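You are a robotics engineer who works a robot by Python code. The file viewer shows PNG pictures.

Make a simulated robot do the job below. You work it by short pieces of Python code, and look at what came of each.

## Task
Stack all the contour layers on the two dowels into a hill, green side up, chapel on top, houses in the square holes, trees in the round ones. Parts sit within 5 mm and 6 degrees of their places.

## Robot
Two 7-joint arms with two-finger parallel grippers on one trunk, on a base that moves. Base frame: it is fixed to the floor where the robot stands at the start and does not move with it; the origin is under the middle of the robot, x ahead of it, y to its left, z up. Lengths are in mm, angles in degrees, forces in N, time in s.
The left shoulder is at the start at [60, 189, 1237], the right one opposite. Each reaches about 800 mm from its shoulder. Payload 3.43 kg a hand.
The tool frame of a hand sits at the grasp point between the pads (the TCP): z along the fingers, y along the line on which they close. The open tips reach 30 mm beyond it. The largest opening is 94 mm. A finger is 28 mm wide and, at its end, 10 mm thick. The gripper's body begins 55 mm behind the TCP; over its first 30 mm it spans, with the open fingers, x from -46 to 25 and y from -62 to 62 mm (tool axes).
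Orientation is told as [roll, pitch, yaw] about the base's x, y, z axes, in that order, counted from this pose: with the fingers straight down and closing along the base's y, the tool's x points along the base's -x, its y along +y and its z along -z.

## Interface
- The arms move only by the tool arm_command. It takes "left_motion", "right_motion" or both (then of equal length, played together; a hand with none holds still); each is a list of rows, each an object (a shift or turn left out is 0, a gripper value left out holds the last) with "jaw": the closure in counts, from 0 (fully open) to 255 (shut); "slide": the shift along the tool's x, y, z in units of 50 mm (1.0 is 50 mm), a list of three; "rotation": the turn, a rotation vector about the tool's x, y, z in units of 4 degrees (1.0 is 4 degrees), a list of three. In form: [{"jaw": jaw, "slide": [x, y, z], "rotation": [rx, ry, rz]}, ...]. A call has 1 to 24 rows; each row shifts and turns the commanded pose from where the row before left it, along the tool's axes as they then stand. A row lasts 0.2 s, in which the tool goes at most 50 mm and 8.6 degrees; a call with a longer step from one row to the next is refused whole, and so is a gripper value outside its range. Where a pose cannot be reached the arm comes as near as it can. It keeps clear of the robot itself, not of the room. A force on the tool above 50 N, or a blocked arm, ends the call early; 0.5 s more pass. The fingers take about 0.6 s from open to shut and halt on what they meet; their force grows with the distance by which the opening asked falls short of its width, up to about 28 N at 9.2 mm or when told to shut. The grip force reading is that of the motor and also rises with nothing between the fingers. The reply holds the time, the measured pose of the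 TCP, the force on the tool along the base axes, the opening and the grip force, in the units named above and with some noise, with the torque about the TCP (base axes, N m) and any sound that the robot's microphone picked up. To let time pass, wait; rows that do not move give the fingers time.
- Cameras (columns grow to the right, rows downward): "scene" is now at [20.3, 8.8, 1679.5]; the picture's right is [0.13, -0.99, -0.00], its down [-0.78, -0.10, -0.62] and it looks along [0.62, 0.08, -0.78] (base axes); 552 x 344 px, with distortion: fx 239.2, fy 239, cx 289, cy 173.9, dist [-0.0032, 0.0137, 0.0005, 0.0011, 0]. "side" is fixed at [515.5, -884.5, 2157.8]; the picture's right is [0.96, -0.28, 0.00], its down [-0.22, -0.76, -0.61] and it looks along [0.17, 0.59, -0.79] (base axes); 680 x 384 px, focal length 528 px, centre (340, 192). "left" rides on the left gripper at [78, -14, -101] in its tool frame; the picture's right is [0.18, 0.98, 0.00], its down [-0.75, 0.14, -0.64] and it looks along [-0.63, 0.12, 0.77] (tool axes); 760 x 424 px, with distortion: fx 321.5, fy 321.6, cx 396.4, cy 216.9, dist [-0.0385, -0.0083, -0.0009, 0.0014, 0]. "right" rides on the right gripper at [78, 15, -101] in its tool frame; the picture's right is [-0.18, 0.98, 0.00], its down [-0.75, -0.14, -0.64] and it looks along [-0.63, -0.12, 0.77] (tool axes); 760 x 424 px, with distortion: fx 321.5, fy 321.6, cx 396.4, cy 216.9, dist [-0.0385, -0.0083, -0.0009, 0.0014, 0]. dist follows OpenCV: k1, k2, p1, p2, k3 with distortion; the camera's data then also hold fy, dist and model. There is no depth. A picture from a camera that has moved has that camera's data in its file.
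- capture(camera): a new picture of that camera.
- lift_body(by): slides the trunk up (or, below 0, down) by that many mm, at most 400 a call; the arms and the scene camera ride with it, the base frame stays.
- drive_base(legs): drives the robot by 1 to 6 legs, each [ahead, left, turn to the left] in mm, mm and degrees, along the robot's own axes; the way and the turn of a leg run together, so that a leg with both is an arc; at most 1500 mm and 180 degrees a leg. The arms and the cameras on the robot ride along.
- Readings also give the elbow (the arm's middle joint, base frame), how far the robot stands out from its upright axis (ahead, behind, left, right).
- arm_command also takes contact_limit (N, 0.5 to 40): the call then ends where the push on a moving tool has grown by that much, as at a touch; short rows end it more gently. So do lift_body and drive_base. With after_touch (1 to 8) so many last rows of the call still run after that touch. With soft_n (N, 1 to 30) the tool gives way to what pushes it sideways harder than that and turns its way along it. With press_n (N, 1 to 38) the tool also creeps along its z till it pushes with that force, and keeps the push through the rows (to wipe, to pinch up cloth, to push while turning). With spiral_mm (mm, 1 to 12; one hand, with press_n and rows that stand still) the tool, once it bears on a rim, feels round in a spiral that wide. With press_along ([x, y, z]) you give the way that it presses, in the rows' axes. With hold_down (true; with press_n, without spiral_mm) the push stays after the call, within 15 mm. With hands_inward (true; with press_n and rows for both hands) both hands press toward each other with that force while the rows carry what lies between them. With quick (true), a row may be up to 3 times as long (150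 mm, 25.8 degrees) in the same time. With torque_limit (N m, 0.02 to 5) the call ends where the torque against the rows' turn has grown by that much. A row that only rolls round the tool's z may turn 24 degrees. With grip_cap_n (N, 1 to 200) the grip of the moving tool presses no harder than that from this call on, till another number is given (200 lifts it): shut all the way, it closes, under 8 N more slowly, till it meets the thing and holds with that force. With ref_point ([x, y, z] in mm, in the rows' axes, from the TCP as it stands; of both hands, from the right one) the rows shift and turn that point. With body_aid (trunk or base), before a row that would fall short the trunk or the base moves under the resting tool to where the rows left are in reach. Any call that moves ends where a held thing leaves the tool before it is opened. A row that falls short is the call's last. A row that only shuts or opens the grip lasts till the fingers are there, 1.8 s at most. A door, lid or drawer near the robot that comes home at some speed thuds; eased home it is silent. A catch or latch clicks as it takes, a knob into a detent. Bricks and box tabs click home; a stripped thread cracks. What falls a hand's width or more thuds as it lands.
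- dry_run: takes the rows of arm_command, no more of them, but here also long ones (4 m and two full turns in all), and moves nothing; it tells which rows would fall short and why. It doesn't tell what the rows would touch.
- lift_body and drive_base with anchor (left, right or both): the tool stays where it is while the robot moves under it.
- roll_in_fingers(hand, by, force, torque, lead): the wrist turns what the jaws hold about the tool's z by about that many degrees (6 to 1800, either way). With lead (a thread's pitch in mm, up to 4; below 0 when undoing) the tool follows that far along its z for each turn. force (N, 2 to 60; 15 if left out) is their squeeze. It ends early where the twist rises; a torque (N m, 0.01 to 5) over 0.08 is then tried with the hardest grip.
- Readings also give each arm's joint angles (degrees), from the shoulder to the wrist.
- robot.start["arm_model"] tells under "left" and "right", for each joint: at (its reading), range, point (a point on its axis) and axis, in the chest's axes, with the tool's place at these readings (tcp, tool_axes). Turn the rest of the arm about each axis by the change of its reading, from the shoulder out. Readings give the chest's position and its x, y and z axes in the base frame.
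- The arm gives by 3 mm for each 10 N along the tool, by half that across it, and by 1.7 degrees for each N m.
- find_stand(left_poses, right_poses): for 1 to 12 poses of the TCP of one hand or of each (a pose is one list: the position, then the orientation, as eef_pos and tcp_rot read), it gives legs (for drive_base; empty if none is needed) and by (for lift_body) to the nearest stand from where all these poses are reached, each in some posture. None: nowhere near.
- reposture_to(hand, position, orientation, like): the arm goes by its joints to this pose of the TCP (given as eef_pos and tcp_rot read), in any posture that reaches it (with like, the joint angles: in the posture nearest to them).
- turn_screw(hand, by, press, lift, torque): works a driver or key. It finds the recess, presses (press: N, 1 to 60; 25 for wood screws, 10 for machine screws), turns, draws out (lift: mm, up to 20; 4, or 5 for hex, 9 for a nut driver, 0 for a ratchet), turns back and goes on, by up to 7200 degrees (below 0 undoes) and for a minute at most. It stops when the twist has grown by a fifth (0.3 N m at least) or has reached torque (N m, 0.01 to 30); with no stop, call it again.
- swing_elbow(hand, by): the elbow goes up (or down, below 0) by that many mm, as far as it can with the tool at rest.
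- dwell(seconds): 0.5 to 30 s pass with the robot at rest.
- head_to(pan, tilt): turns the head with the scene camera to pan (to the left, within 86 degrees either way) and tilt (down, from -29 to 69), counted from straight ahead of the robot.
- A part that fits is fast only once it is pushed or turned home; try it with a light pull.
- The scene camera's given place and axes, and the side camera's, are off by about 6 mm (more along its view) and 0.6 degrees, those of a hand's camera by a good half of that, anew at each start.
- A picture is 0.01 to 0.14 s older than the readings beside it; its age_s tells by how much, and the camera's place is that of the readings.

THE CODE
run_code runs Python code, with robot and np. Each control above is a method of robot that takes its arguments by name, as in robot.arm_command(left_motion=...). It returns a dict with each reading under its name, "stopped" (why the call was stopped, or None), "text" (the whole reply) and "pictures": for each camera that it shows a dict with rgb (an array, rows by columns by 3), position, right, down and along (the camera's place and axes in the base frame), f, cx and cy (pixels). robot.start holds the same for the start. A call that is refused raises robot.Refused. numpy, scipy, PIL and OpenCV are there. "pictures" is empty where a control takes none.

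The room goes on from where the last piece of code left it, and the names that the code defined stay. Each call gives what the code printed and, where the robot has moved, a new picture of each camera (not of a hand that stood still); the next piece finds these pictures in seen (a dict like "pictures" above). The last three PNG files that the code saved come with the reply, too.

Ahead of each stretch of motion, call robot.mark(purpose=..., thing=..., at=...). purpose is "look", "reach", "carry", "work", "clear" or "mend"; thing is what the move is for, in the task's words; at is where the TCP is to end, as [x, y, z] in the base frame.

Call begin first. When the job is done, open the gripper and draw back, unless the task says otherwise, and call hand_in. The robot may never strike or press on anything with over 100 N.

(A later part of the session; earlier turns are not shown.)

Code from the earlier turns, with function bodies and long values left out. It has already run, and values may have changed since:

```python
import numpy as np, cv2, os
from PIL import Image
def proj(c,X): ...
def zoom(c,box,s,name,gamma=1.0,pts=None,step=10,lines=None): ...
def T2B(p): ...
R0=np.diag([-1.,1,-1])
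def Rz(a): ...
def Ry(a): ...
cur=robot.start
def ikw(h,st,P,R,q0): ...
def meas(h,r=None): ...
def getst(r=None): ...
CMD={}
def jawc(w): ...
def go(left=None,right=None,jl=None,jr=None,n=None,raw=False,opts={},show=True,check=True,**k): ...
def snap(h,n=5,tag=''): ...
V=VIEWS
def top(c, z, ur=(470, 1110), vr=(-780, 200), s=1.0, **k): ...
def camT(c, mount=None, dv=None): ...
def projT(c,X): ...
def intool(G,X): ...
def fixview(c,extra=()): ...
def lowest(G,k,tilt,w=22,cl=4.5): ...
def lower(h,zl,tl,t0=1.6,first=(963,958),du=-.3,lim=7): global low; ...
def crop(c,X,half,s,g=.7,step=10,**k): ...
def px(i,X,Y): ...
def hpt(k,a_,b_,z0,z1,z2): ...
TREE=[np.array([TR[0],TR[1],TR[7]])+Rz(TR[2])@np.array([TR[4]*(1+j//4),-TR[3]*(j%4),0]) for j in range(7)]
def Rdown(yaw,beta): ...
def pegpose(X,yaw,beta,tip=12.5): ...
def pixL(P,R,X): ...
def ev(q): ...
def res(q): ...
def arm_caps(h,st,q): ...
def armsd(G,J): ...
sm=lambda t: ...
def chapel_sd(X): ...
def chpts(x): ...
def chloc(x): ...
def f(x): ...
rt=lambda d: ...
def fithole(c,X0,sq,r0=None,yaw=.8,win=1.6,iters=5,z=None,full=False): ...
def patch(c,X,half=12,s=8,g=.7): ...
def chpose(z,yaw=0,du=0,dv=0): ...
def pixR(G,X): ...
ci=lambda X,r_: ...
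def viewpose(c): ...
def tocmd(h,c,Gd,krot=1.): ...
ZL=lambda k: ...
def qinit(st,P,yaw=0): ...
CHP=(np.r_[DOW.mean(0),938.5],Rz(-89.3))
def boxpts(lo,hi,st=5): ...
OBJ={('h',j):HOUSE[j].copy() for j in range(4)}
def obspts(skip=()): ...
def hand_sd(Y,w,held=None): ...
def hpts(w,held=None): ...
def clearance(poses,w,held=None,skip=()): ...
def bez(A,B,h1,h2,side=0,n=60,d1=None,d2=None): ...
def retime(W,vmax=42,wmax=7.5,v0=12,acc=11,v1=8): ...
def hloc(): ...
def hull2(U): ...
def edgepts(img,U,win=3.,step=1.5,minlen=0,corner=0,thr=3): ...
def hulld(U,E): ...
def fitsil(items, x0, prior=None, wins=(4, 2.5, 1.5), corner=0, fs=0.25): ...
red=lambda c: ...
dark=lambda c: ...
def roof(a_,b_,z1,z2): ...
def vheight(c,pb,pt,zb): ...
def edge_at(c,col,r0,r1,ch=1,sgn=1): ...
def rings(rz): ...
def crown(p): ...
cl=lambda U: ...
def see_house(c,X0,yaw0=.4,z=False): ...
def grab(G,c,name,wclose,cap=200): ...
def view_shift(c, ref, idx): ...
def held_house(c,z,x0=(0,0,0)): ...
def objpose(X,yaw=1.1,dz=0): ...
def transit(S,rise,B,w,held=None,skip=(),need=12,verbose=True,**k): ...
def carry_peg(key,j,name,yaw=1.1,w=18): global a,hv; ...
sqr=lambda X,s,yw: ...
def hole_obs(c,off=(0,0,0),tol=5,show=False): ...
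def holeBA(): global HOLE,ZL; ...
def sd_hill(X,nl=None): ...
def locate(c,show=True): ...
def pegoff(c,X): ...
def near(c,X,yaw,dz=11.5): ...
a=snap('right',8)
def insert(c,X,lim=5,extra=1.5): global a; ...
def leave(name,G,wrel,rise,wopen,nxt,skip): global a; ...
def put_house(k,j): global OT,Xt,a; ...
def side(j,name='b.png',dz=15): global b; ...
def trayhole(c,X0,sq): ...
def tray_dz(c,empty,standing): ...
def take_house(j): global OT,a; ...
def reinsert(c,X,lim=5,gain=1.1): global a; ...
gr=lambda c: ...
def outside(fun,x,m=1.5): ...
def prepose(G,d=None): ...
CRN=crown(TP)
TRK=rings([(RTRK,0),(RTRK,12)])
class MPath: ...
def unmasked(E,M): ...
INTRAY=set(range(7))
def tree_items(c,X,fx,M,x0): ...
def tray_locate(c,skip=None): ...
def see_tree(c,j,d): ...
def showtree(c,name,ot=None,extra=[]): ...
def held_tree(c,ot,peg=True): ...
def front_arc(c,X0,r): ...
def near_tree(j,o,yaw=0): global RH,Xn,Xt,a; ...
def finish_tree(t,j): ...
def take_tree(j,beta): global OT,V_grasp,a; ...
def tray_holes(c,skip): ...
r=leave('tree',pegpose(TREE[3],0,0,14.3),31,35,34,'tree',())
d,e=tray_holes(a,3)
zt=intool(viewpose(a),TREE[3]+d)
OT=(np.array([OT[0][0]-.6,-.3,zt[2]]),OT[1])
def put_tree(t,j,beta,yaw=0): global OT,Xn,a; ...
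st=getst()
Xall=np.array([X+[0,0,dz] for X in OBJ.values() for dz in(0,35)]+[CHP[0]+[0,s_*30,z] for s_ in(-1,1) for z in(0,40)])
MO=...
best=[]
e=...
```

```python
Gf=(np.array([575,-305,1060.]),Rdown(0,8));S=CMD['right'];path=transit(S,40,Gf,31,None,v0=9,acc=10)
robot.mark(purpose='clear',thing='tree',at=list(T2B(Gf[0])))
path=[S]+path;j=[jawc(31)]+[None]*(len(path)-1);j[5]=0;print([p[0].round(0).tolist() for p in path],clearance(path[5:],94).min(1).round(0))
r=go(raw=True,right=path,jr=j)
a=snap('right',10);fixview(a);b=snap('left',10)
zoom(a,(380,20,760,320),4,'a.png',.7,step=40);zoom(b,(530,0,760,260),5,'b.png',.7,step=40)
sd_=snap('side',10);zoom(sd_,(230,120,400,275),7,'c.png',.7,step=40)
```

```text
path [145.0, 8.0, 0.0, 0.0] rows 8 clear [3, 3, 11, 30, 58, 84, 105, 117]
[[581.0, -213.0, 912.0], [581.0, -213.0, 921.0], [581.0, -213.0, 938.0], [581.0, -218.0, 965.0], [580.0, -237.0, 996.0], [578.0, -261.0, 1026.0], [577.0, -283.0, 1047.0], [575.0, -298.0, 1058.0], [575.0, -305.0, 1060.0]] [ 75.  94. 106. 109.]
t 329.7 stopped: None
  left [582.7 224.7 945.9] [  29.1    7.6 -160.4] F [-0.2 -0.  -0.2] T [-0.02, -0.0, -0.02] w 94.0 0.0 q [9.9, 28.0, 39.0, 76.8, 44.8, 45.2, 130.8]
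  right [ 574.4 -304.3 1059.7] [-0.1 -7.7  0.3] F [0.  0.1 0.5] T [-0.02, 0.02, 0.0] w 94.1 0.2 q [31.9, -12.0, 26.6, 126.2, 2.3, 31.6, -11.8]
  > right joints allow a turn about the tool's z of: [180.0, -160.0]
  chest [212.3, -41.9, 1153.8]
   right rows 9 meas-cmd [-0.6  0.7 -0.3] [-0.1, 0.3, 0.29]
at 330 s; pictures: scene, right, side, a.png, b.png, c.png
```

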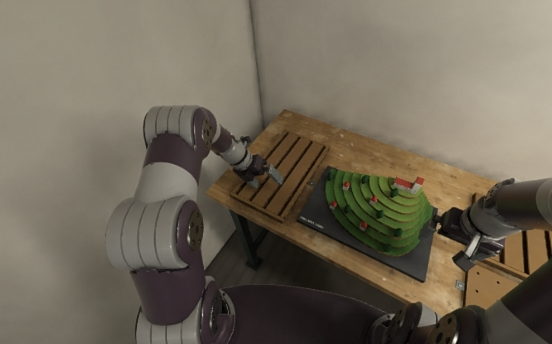

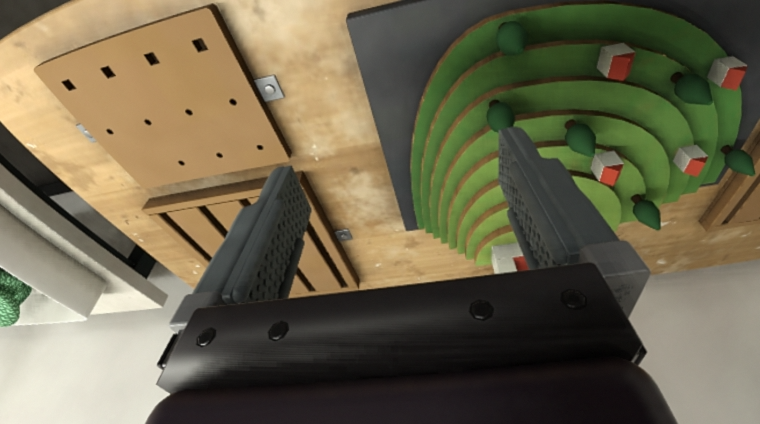

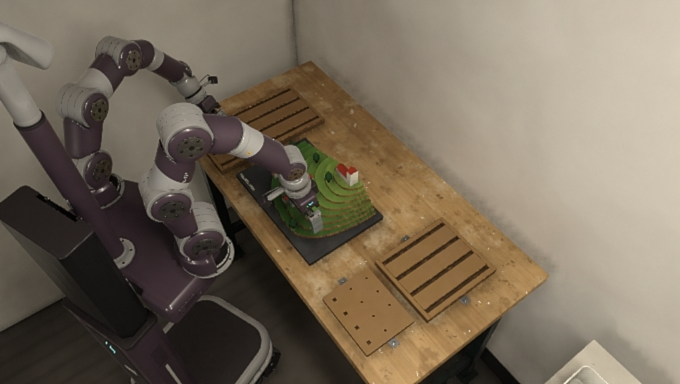

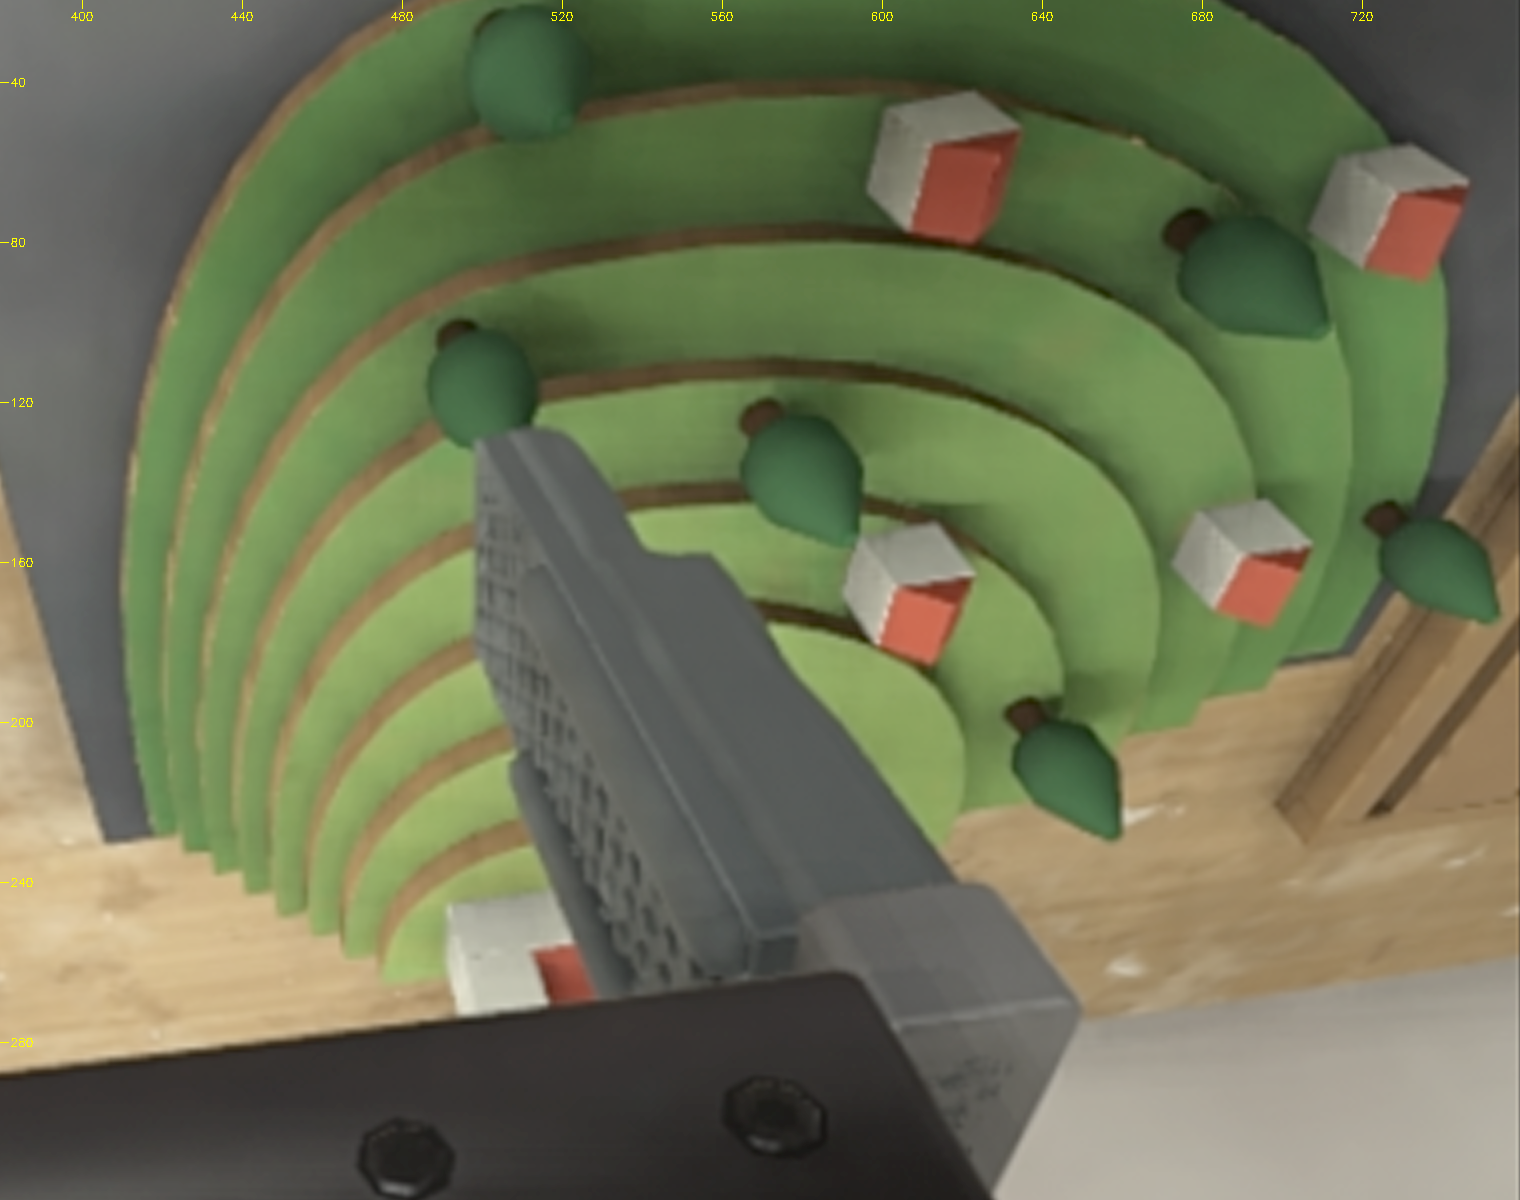

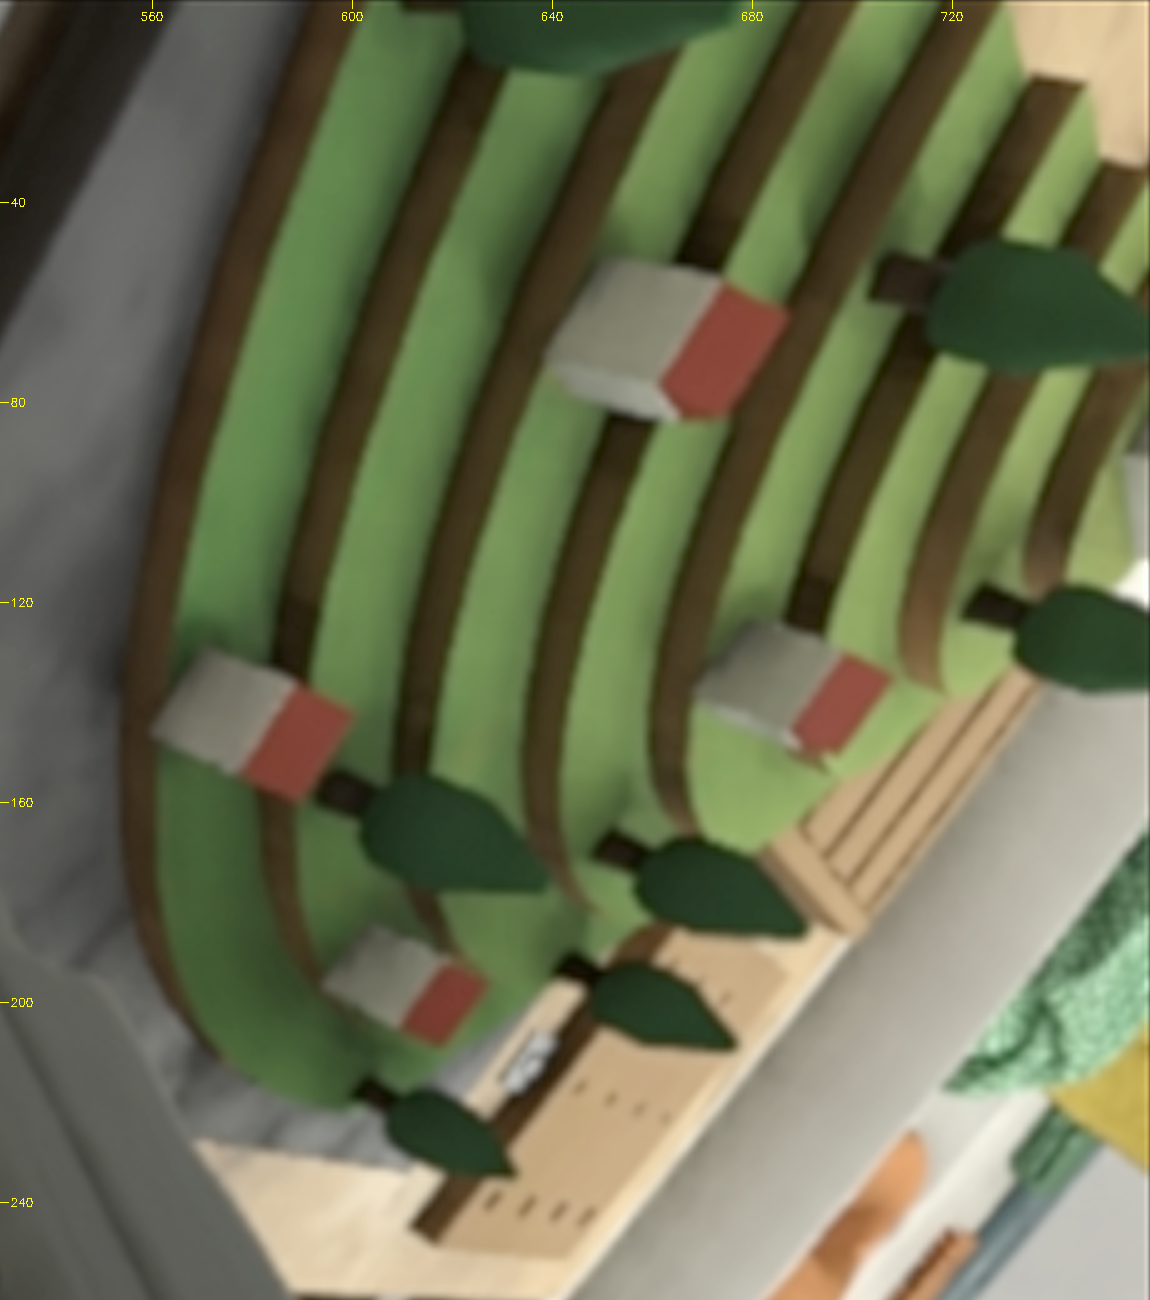

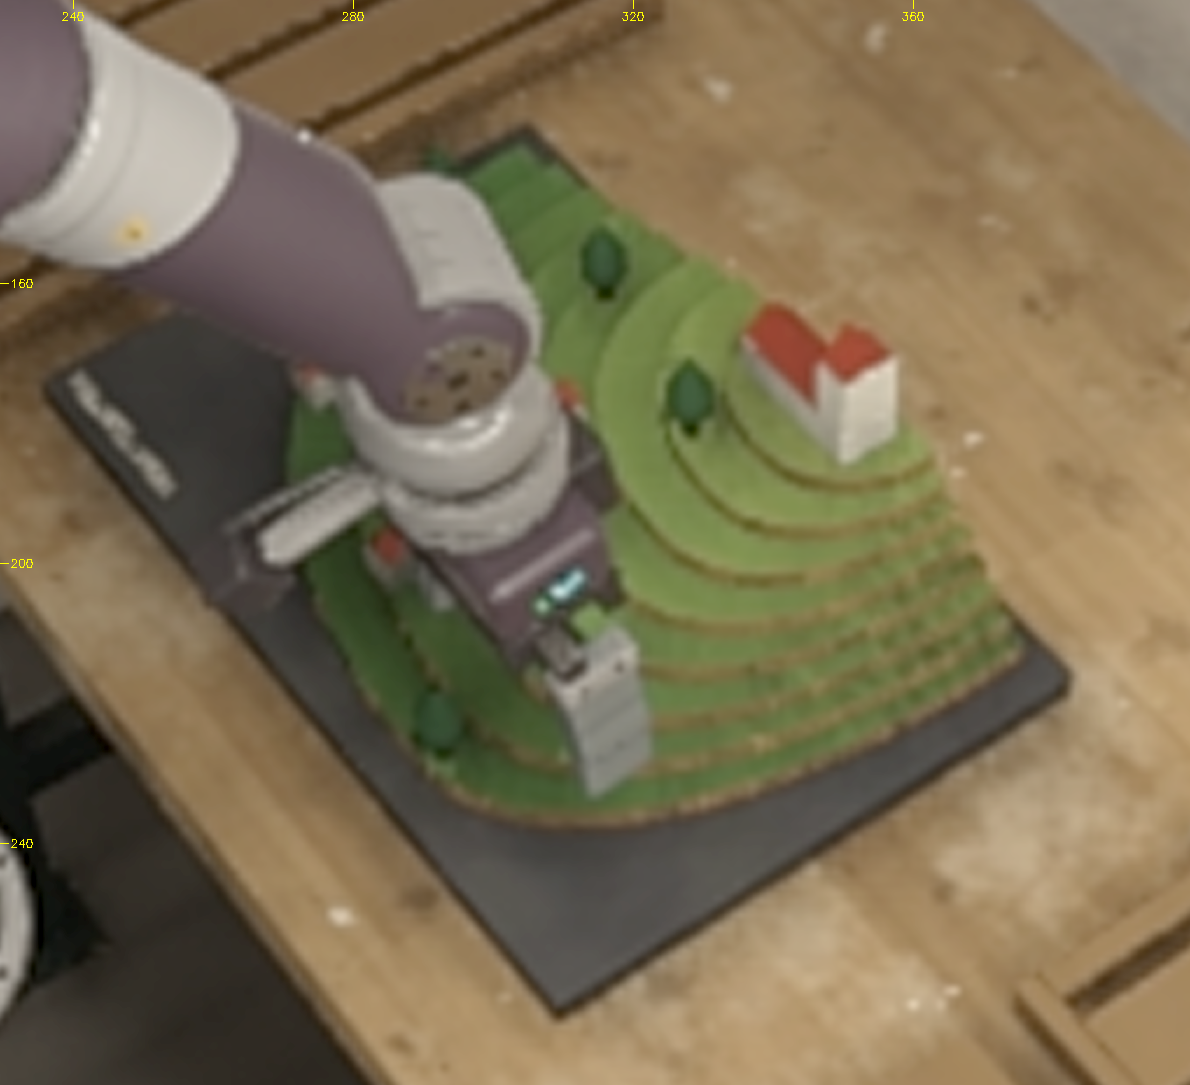

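```python
aF,bF=a,b
def ideal(c,sh=np.zeros(3)):
    L=[]
    for k,X in OBJ.items():
        if k[0]=='t': L+=[cl(projT(c,X+sh+CRN)),cl(projT(c,X+sh+TRK))]
        else: L+=[cl(projT(c,X+sh+roof(17.5,17.55,18.2,27)@Rz(1.2).T))]
    return L
def viewfit(c,keys):
    cc=camT(c);its=[(red(c),(lambda x,X=OBJ[k]:proj(cc,T2B(X+x+roof(17.5,17.55,18.2,27)@Rz(1.2).T))),None) for k in keys]
    x,e,_=fitsil(its,[0,0,0],prior=lambda x:x*.3,corner=2);return x,e
H4=[('h',j) for j in range(4)];sa,e=viewfit(aF,H4);sb,e2=viewfit(bF,H4);print(sa.round(1),e,sb.round(1),e2)
zoom(aF,(470,10,760,240),5,'a.png',.7,step=40,lines=ideal(aF,sa));zoom(bF,(545,0,760,250),5,'b.png',.7,step=40,lines=ideal(bF,sb))
for k in H4:
    its=[(red(c),(lambda x,cc=camT(c),s_=s_:proj(cc,T2B(OBJ[k]+s_+x[:3]+roof(17.5,17.55,18.2,27)@Rz(1.2+x[3]).T))),None) for c,s_ in((aF,sa),(bF,sb))]
    x,e,_=fitsil(its,np.zeros(4),corner=2);print(k,'offset mm / yaw deg',x.round(1),round(e,2))
rows=[]
for kk in range(0,9):
    z=ZL(kk);o=top(camT(V[140]),z,(798,836),(-60,110),5,gamma=.6,grid=0) if kk<5 else top(camT(V[90]),z,(798,836),(-210,-40),5,gamma=.6,grid=0)
    v0=110 if kk<5 else -40;ue=(825.5 if kk==0 else 812.2)
    cv2.line(o,(0,int((836-(ue-.0125*(v0+196)))*5)),(850,int((836-(ue-.0125*(v0-170+196)))*5)),(255,0,255),1);cv2.putText(o,'L%d'%kk,(5,20),0,.6,(255,255,0),2);rows.append(o)
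Image.fromarray(np.hstack([np.vstack(rows[:5]),np.vstack(rows[5:]+[rows[0]*0])])).save('c.png')
```

```text
[-1.4 -1.1  1.8] 0.20294639530170855 [-0.4  1.1  1.5] 0.11725699198160555
('h', 0) offset mm / yaw deg [-0.1  0.1  0.1 -0.1] 0.07
('h', 1) offset mm / yaw deg [-0.2 -0.  -0.  -0.1] 0.1
('h', 2) offset mm / yaw deg [ 0.4 -0.4 -0.2 -0.3] 0.19
('h', 3) offset mm / yaw deg [ 0.1  0.1 -0.   0.4] 0.16
at 330 s; pictures: a.png, b.png, c.png
```

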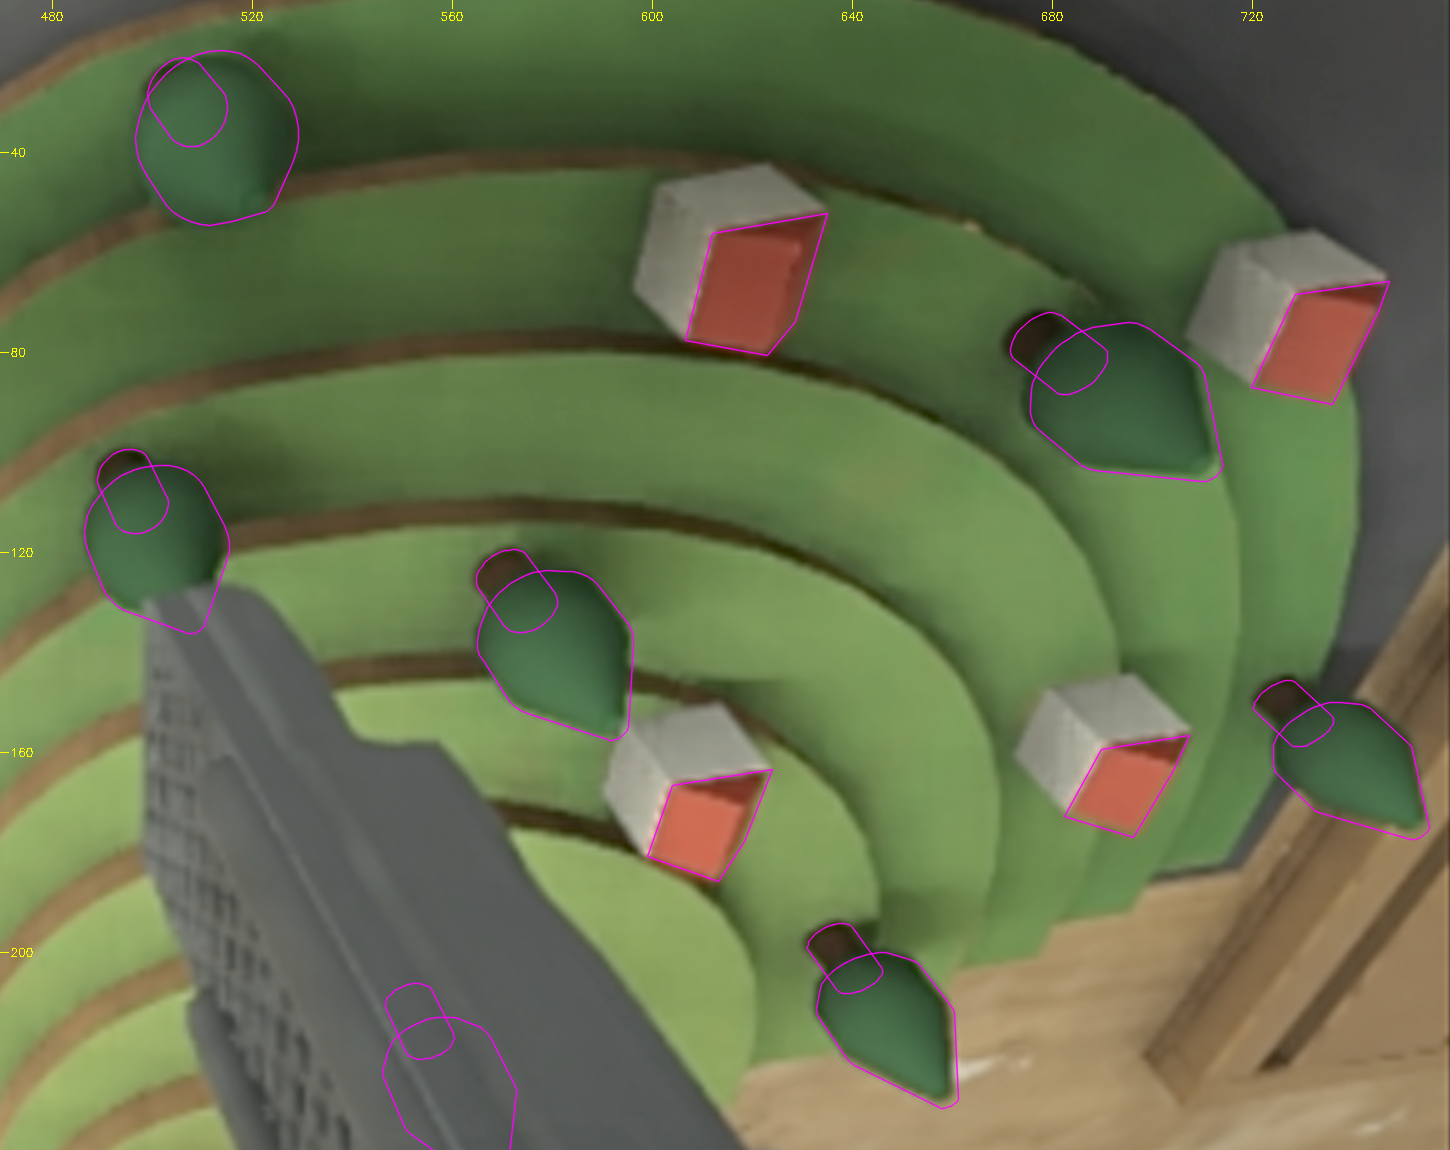

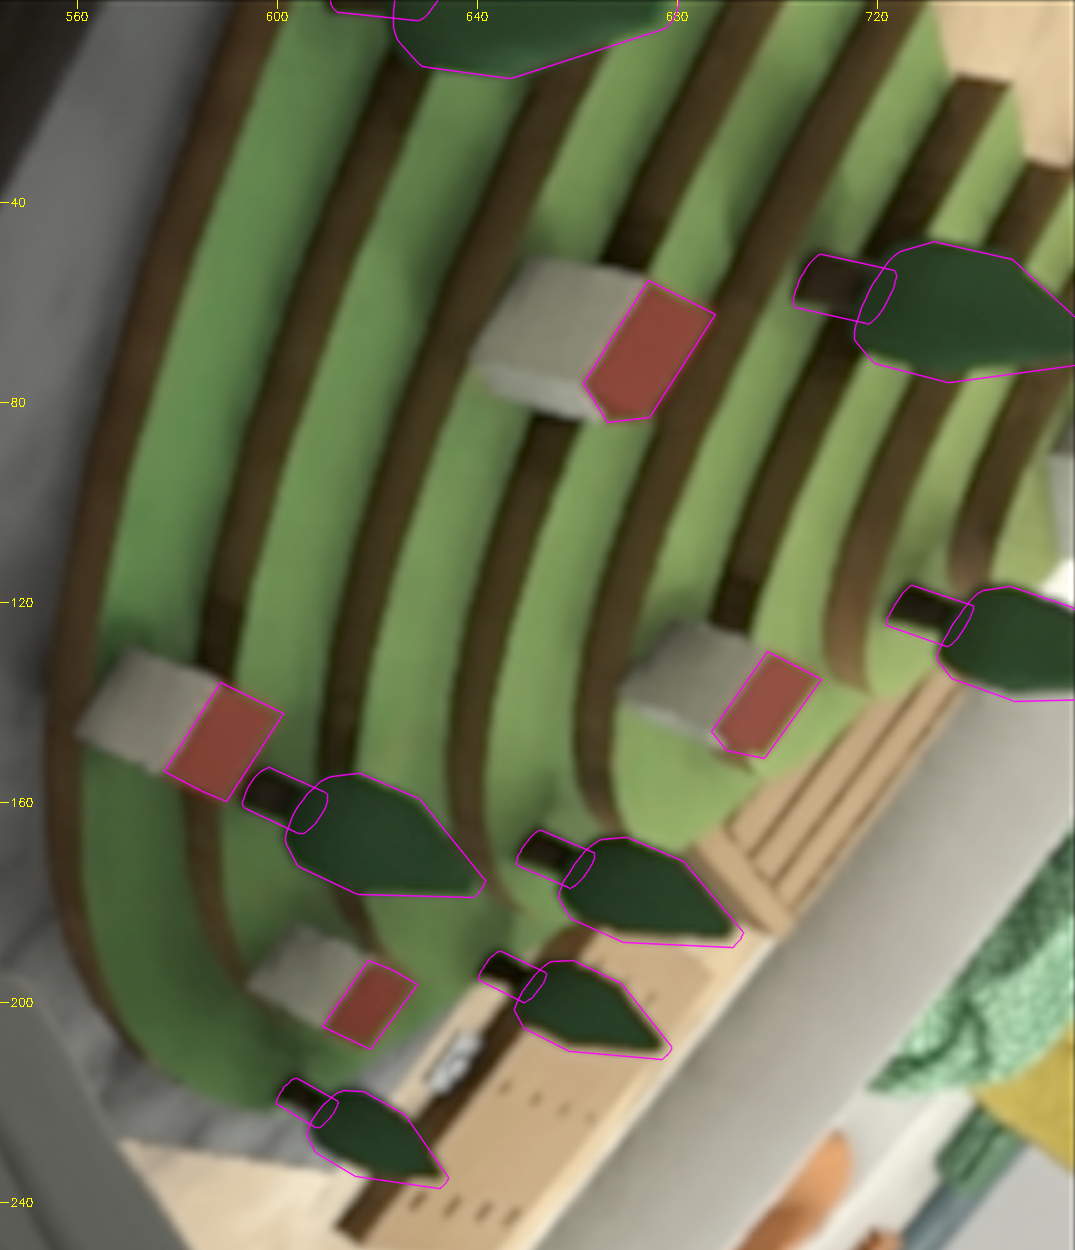

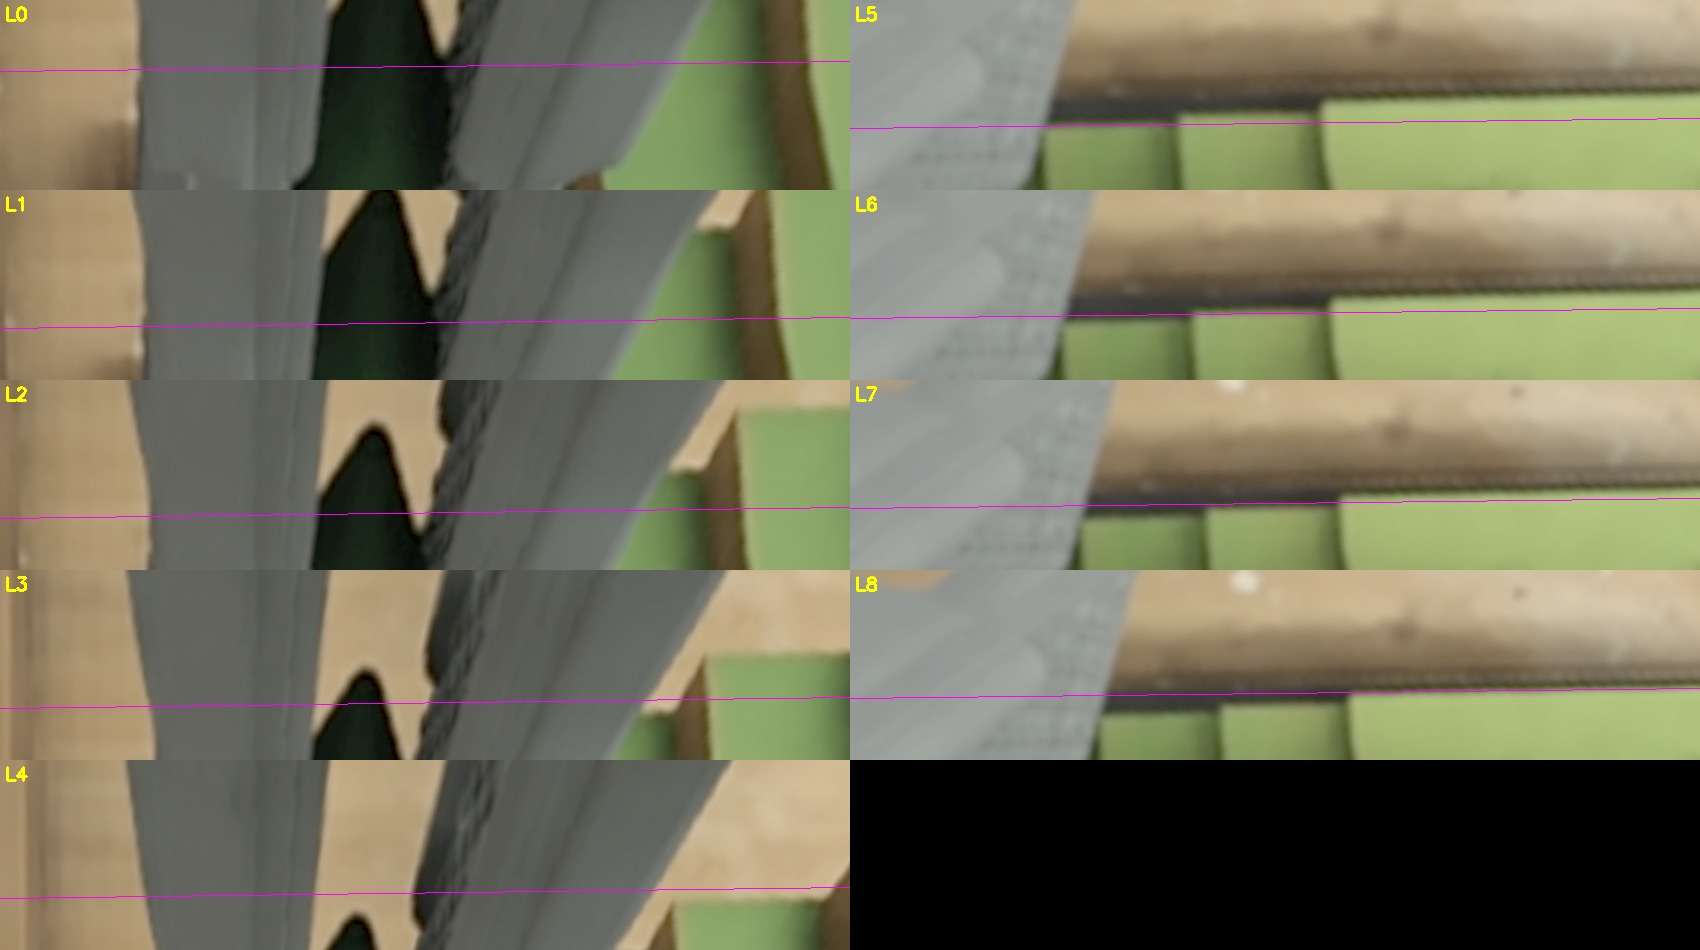

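```python
c=V[147];rows=[]
for kk in range(0,6):
    z=ZL(kk);o=top(camT(c),z,(798,836),(-60,110),5,gamma=.6,grid=0);ue=(826.0 if kk==0 else 812.2)
    cv2.line(o,(0,int((836-(ue-.0125*(110+196)))*5)),(850,int((836-(ue-.0125*(-60+196)))*5)),(255,0,255),1);cv2.putText(o,'L%d'%kk,(5,20),0,.6,(255,255,0),2);rows.append(o)
Image.fromarray(np.hstack([np.vstack(rows[:3]),np.vstack(rows[3:])])).save('c.png')
print({k:v for k,v in cur.items() if k in('left_grip_width','right_grip_width')},clearance([meas('right'),meas('left')],94).round(0))
```

```text
{'left_grip_width': 94.0, 'right_grip_width': 94.1} [[150. 109. 192.]
 [118. 179. 607.]]
at 330 s; pictures: c.png
```

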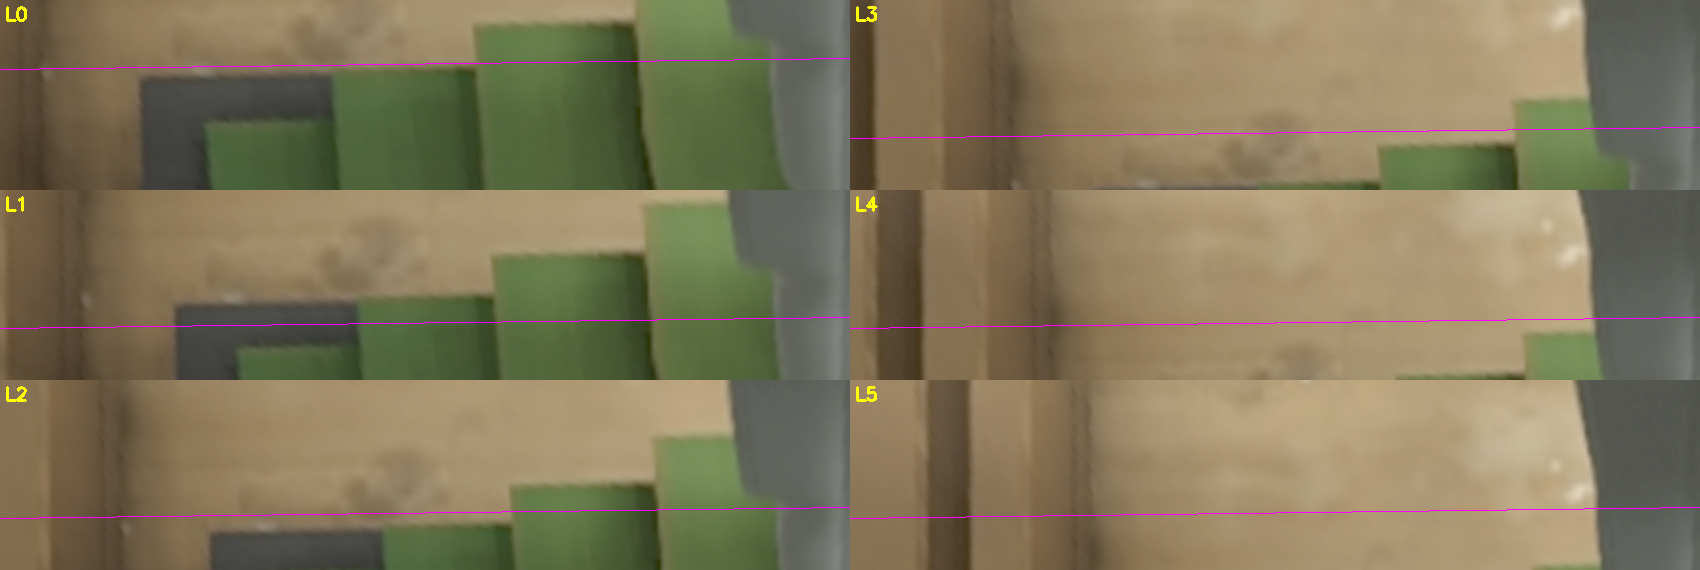

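Request:
hand_in()

```text
Handed in.
```

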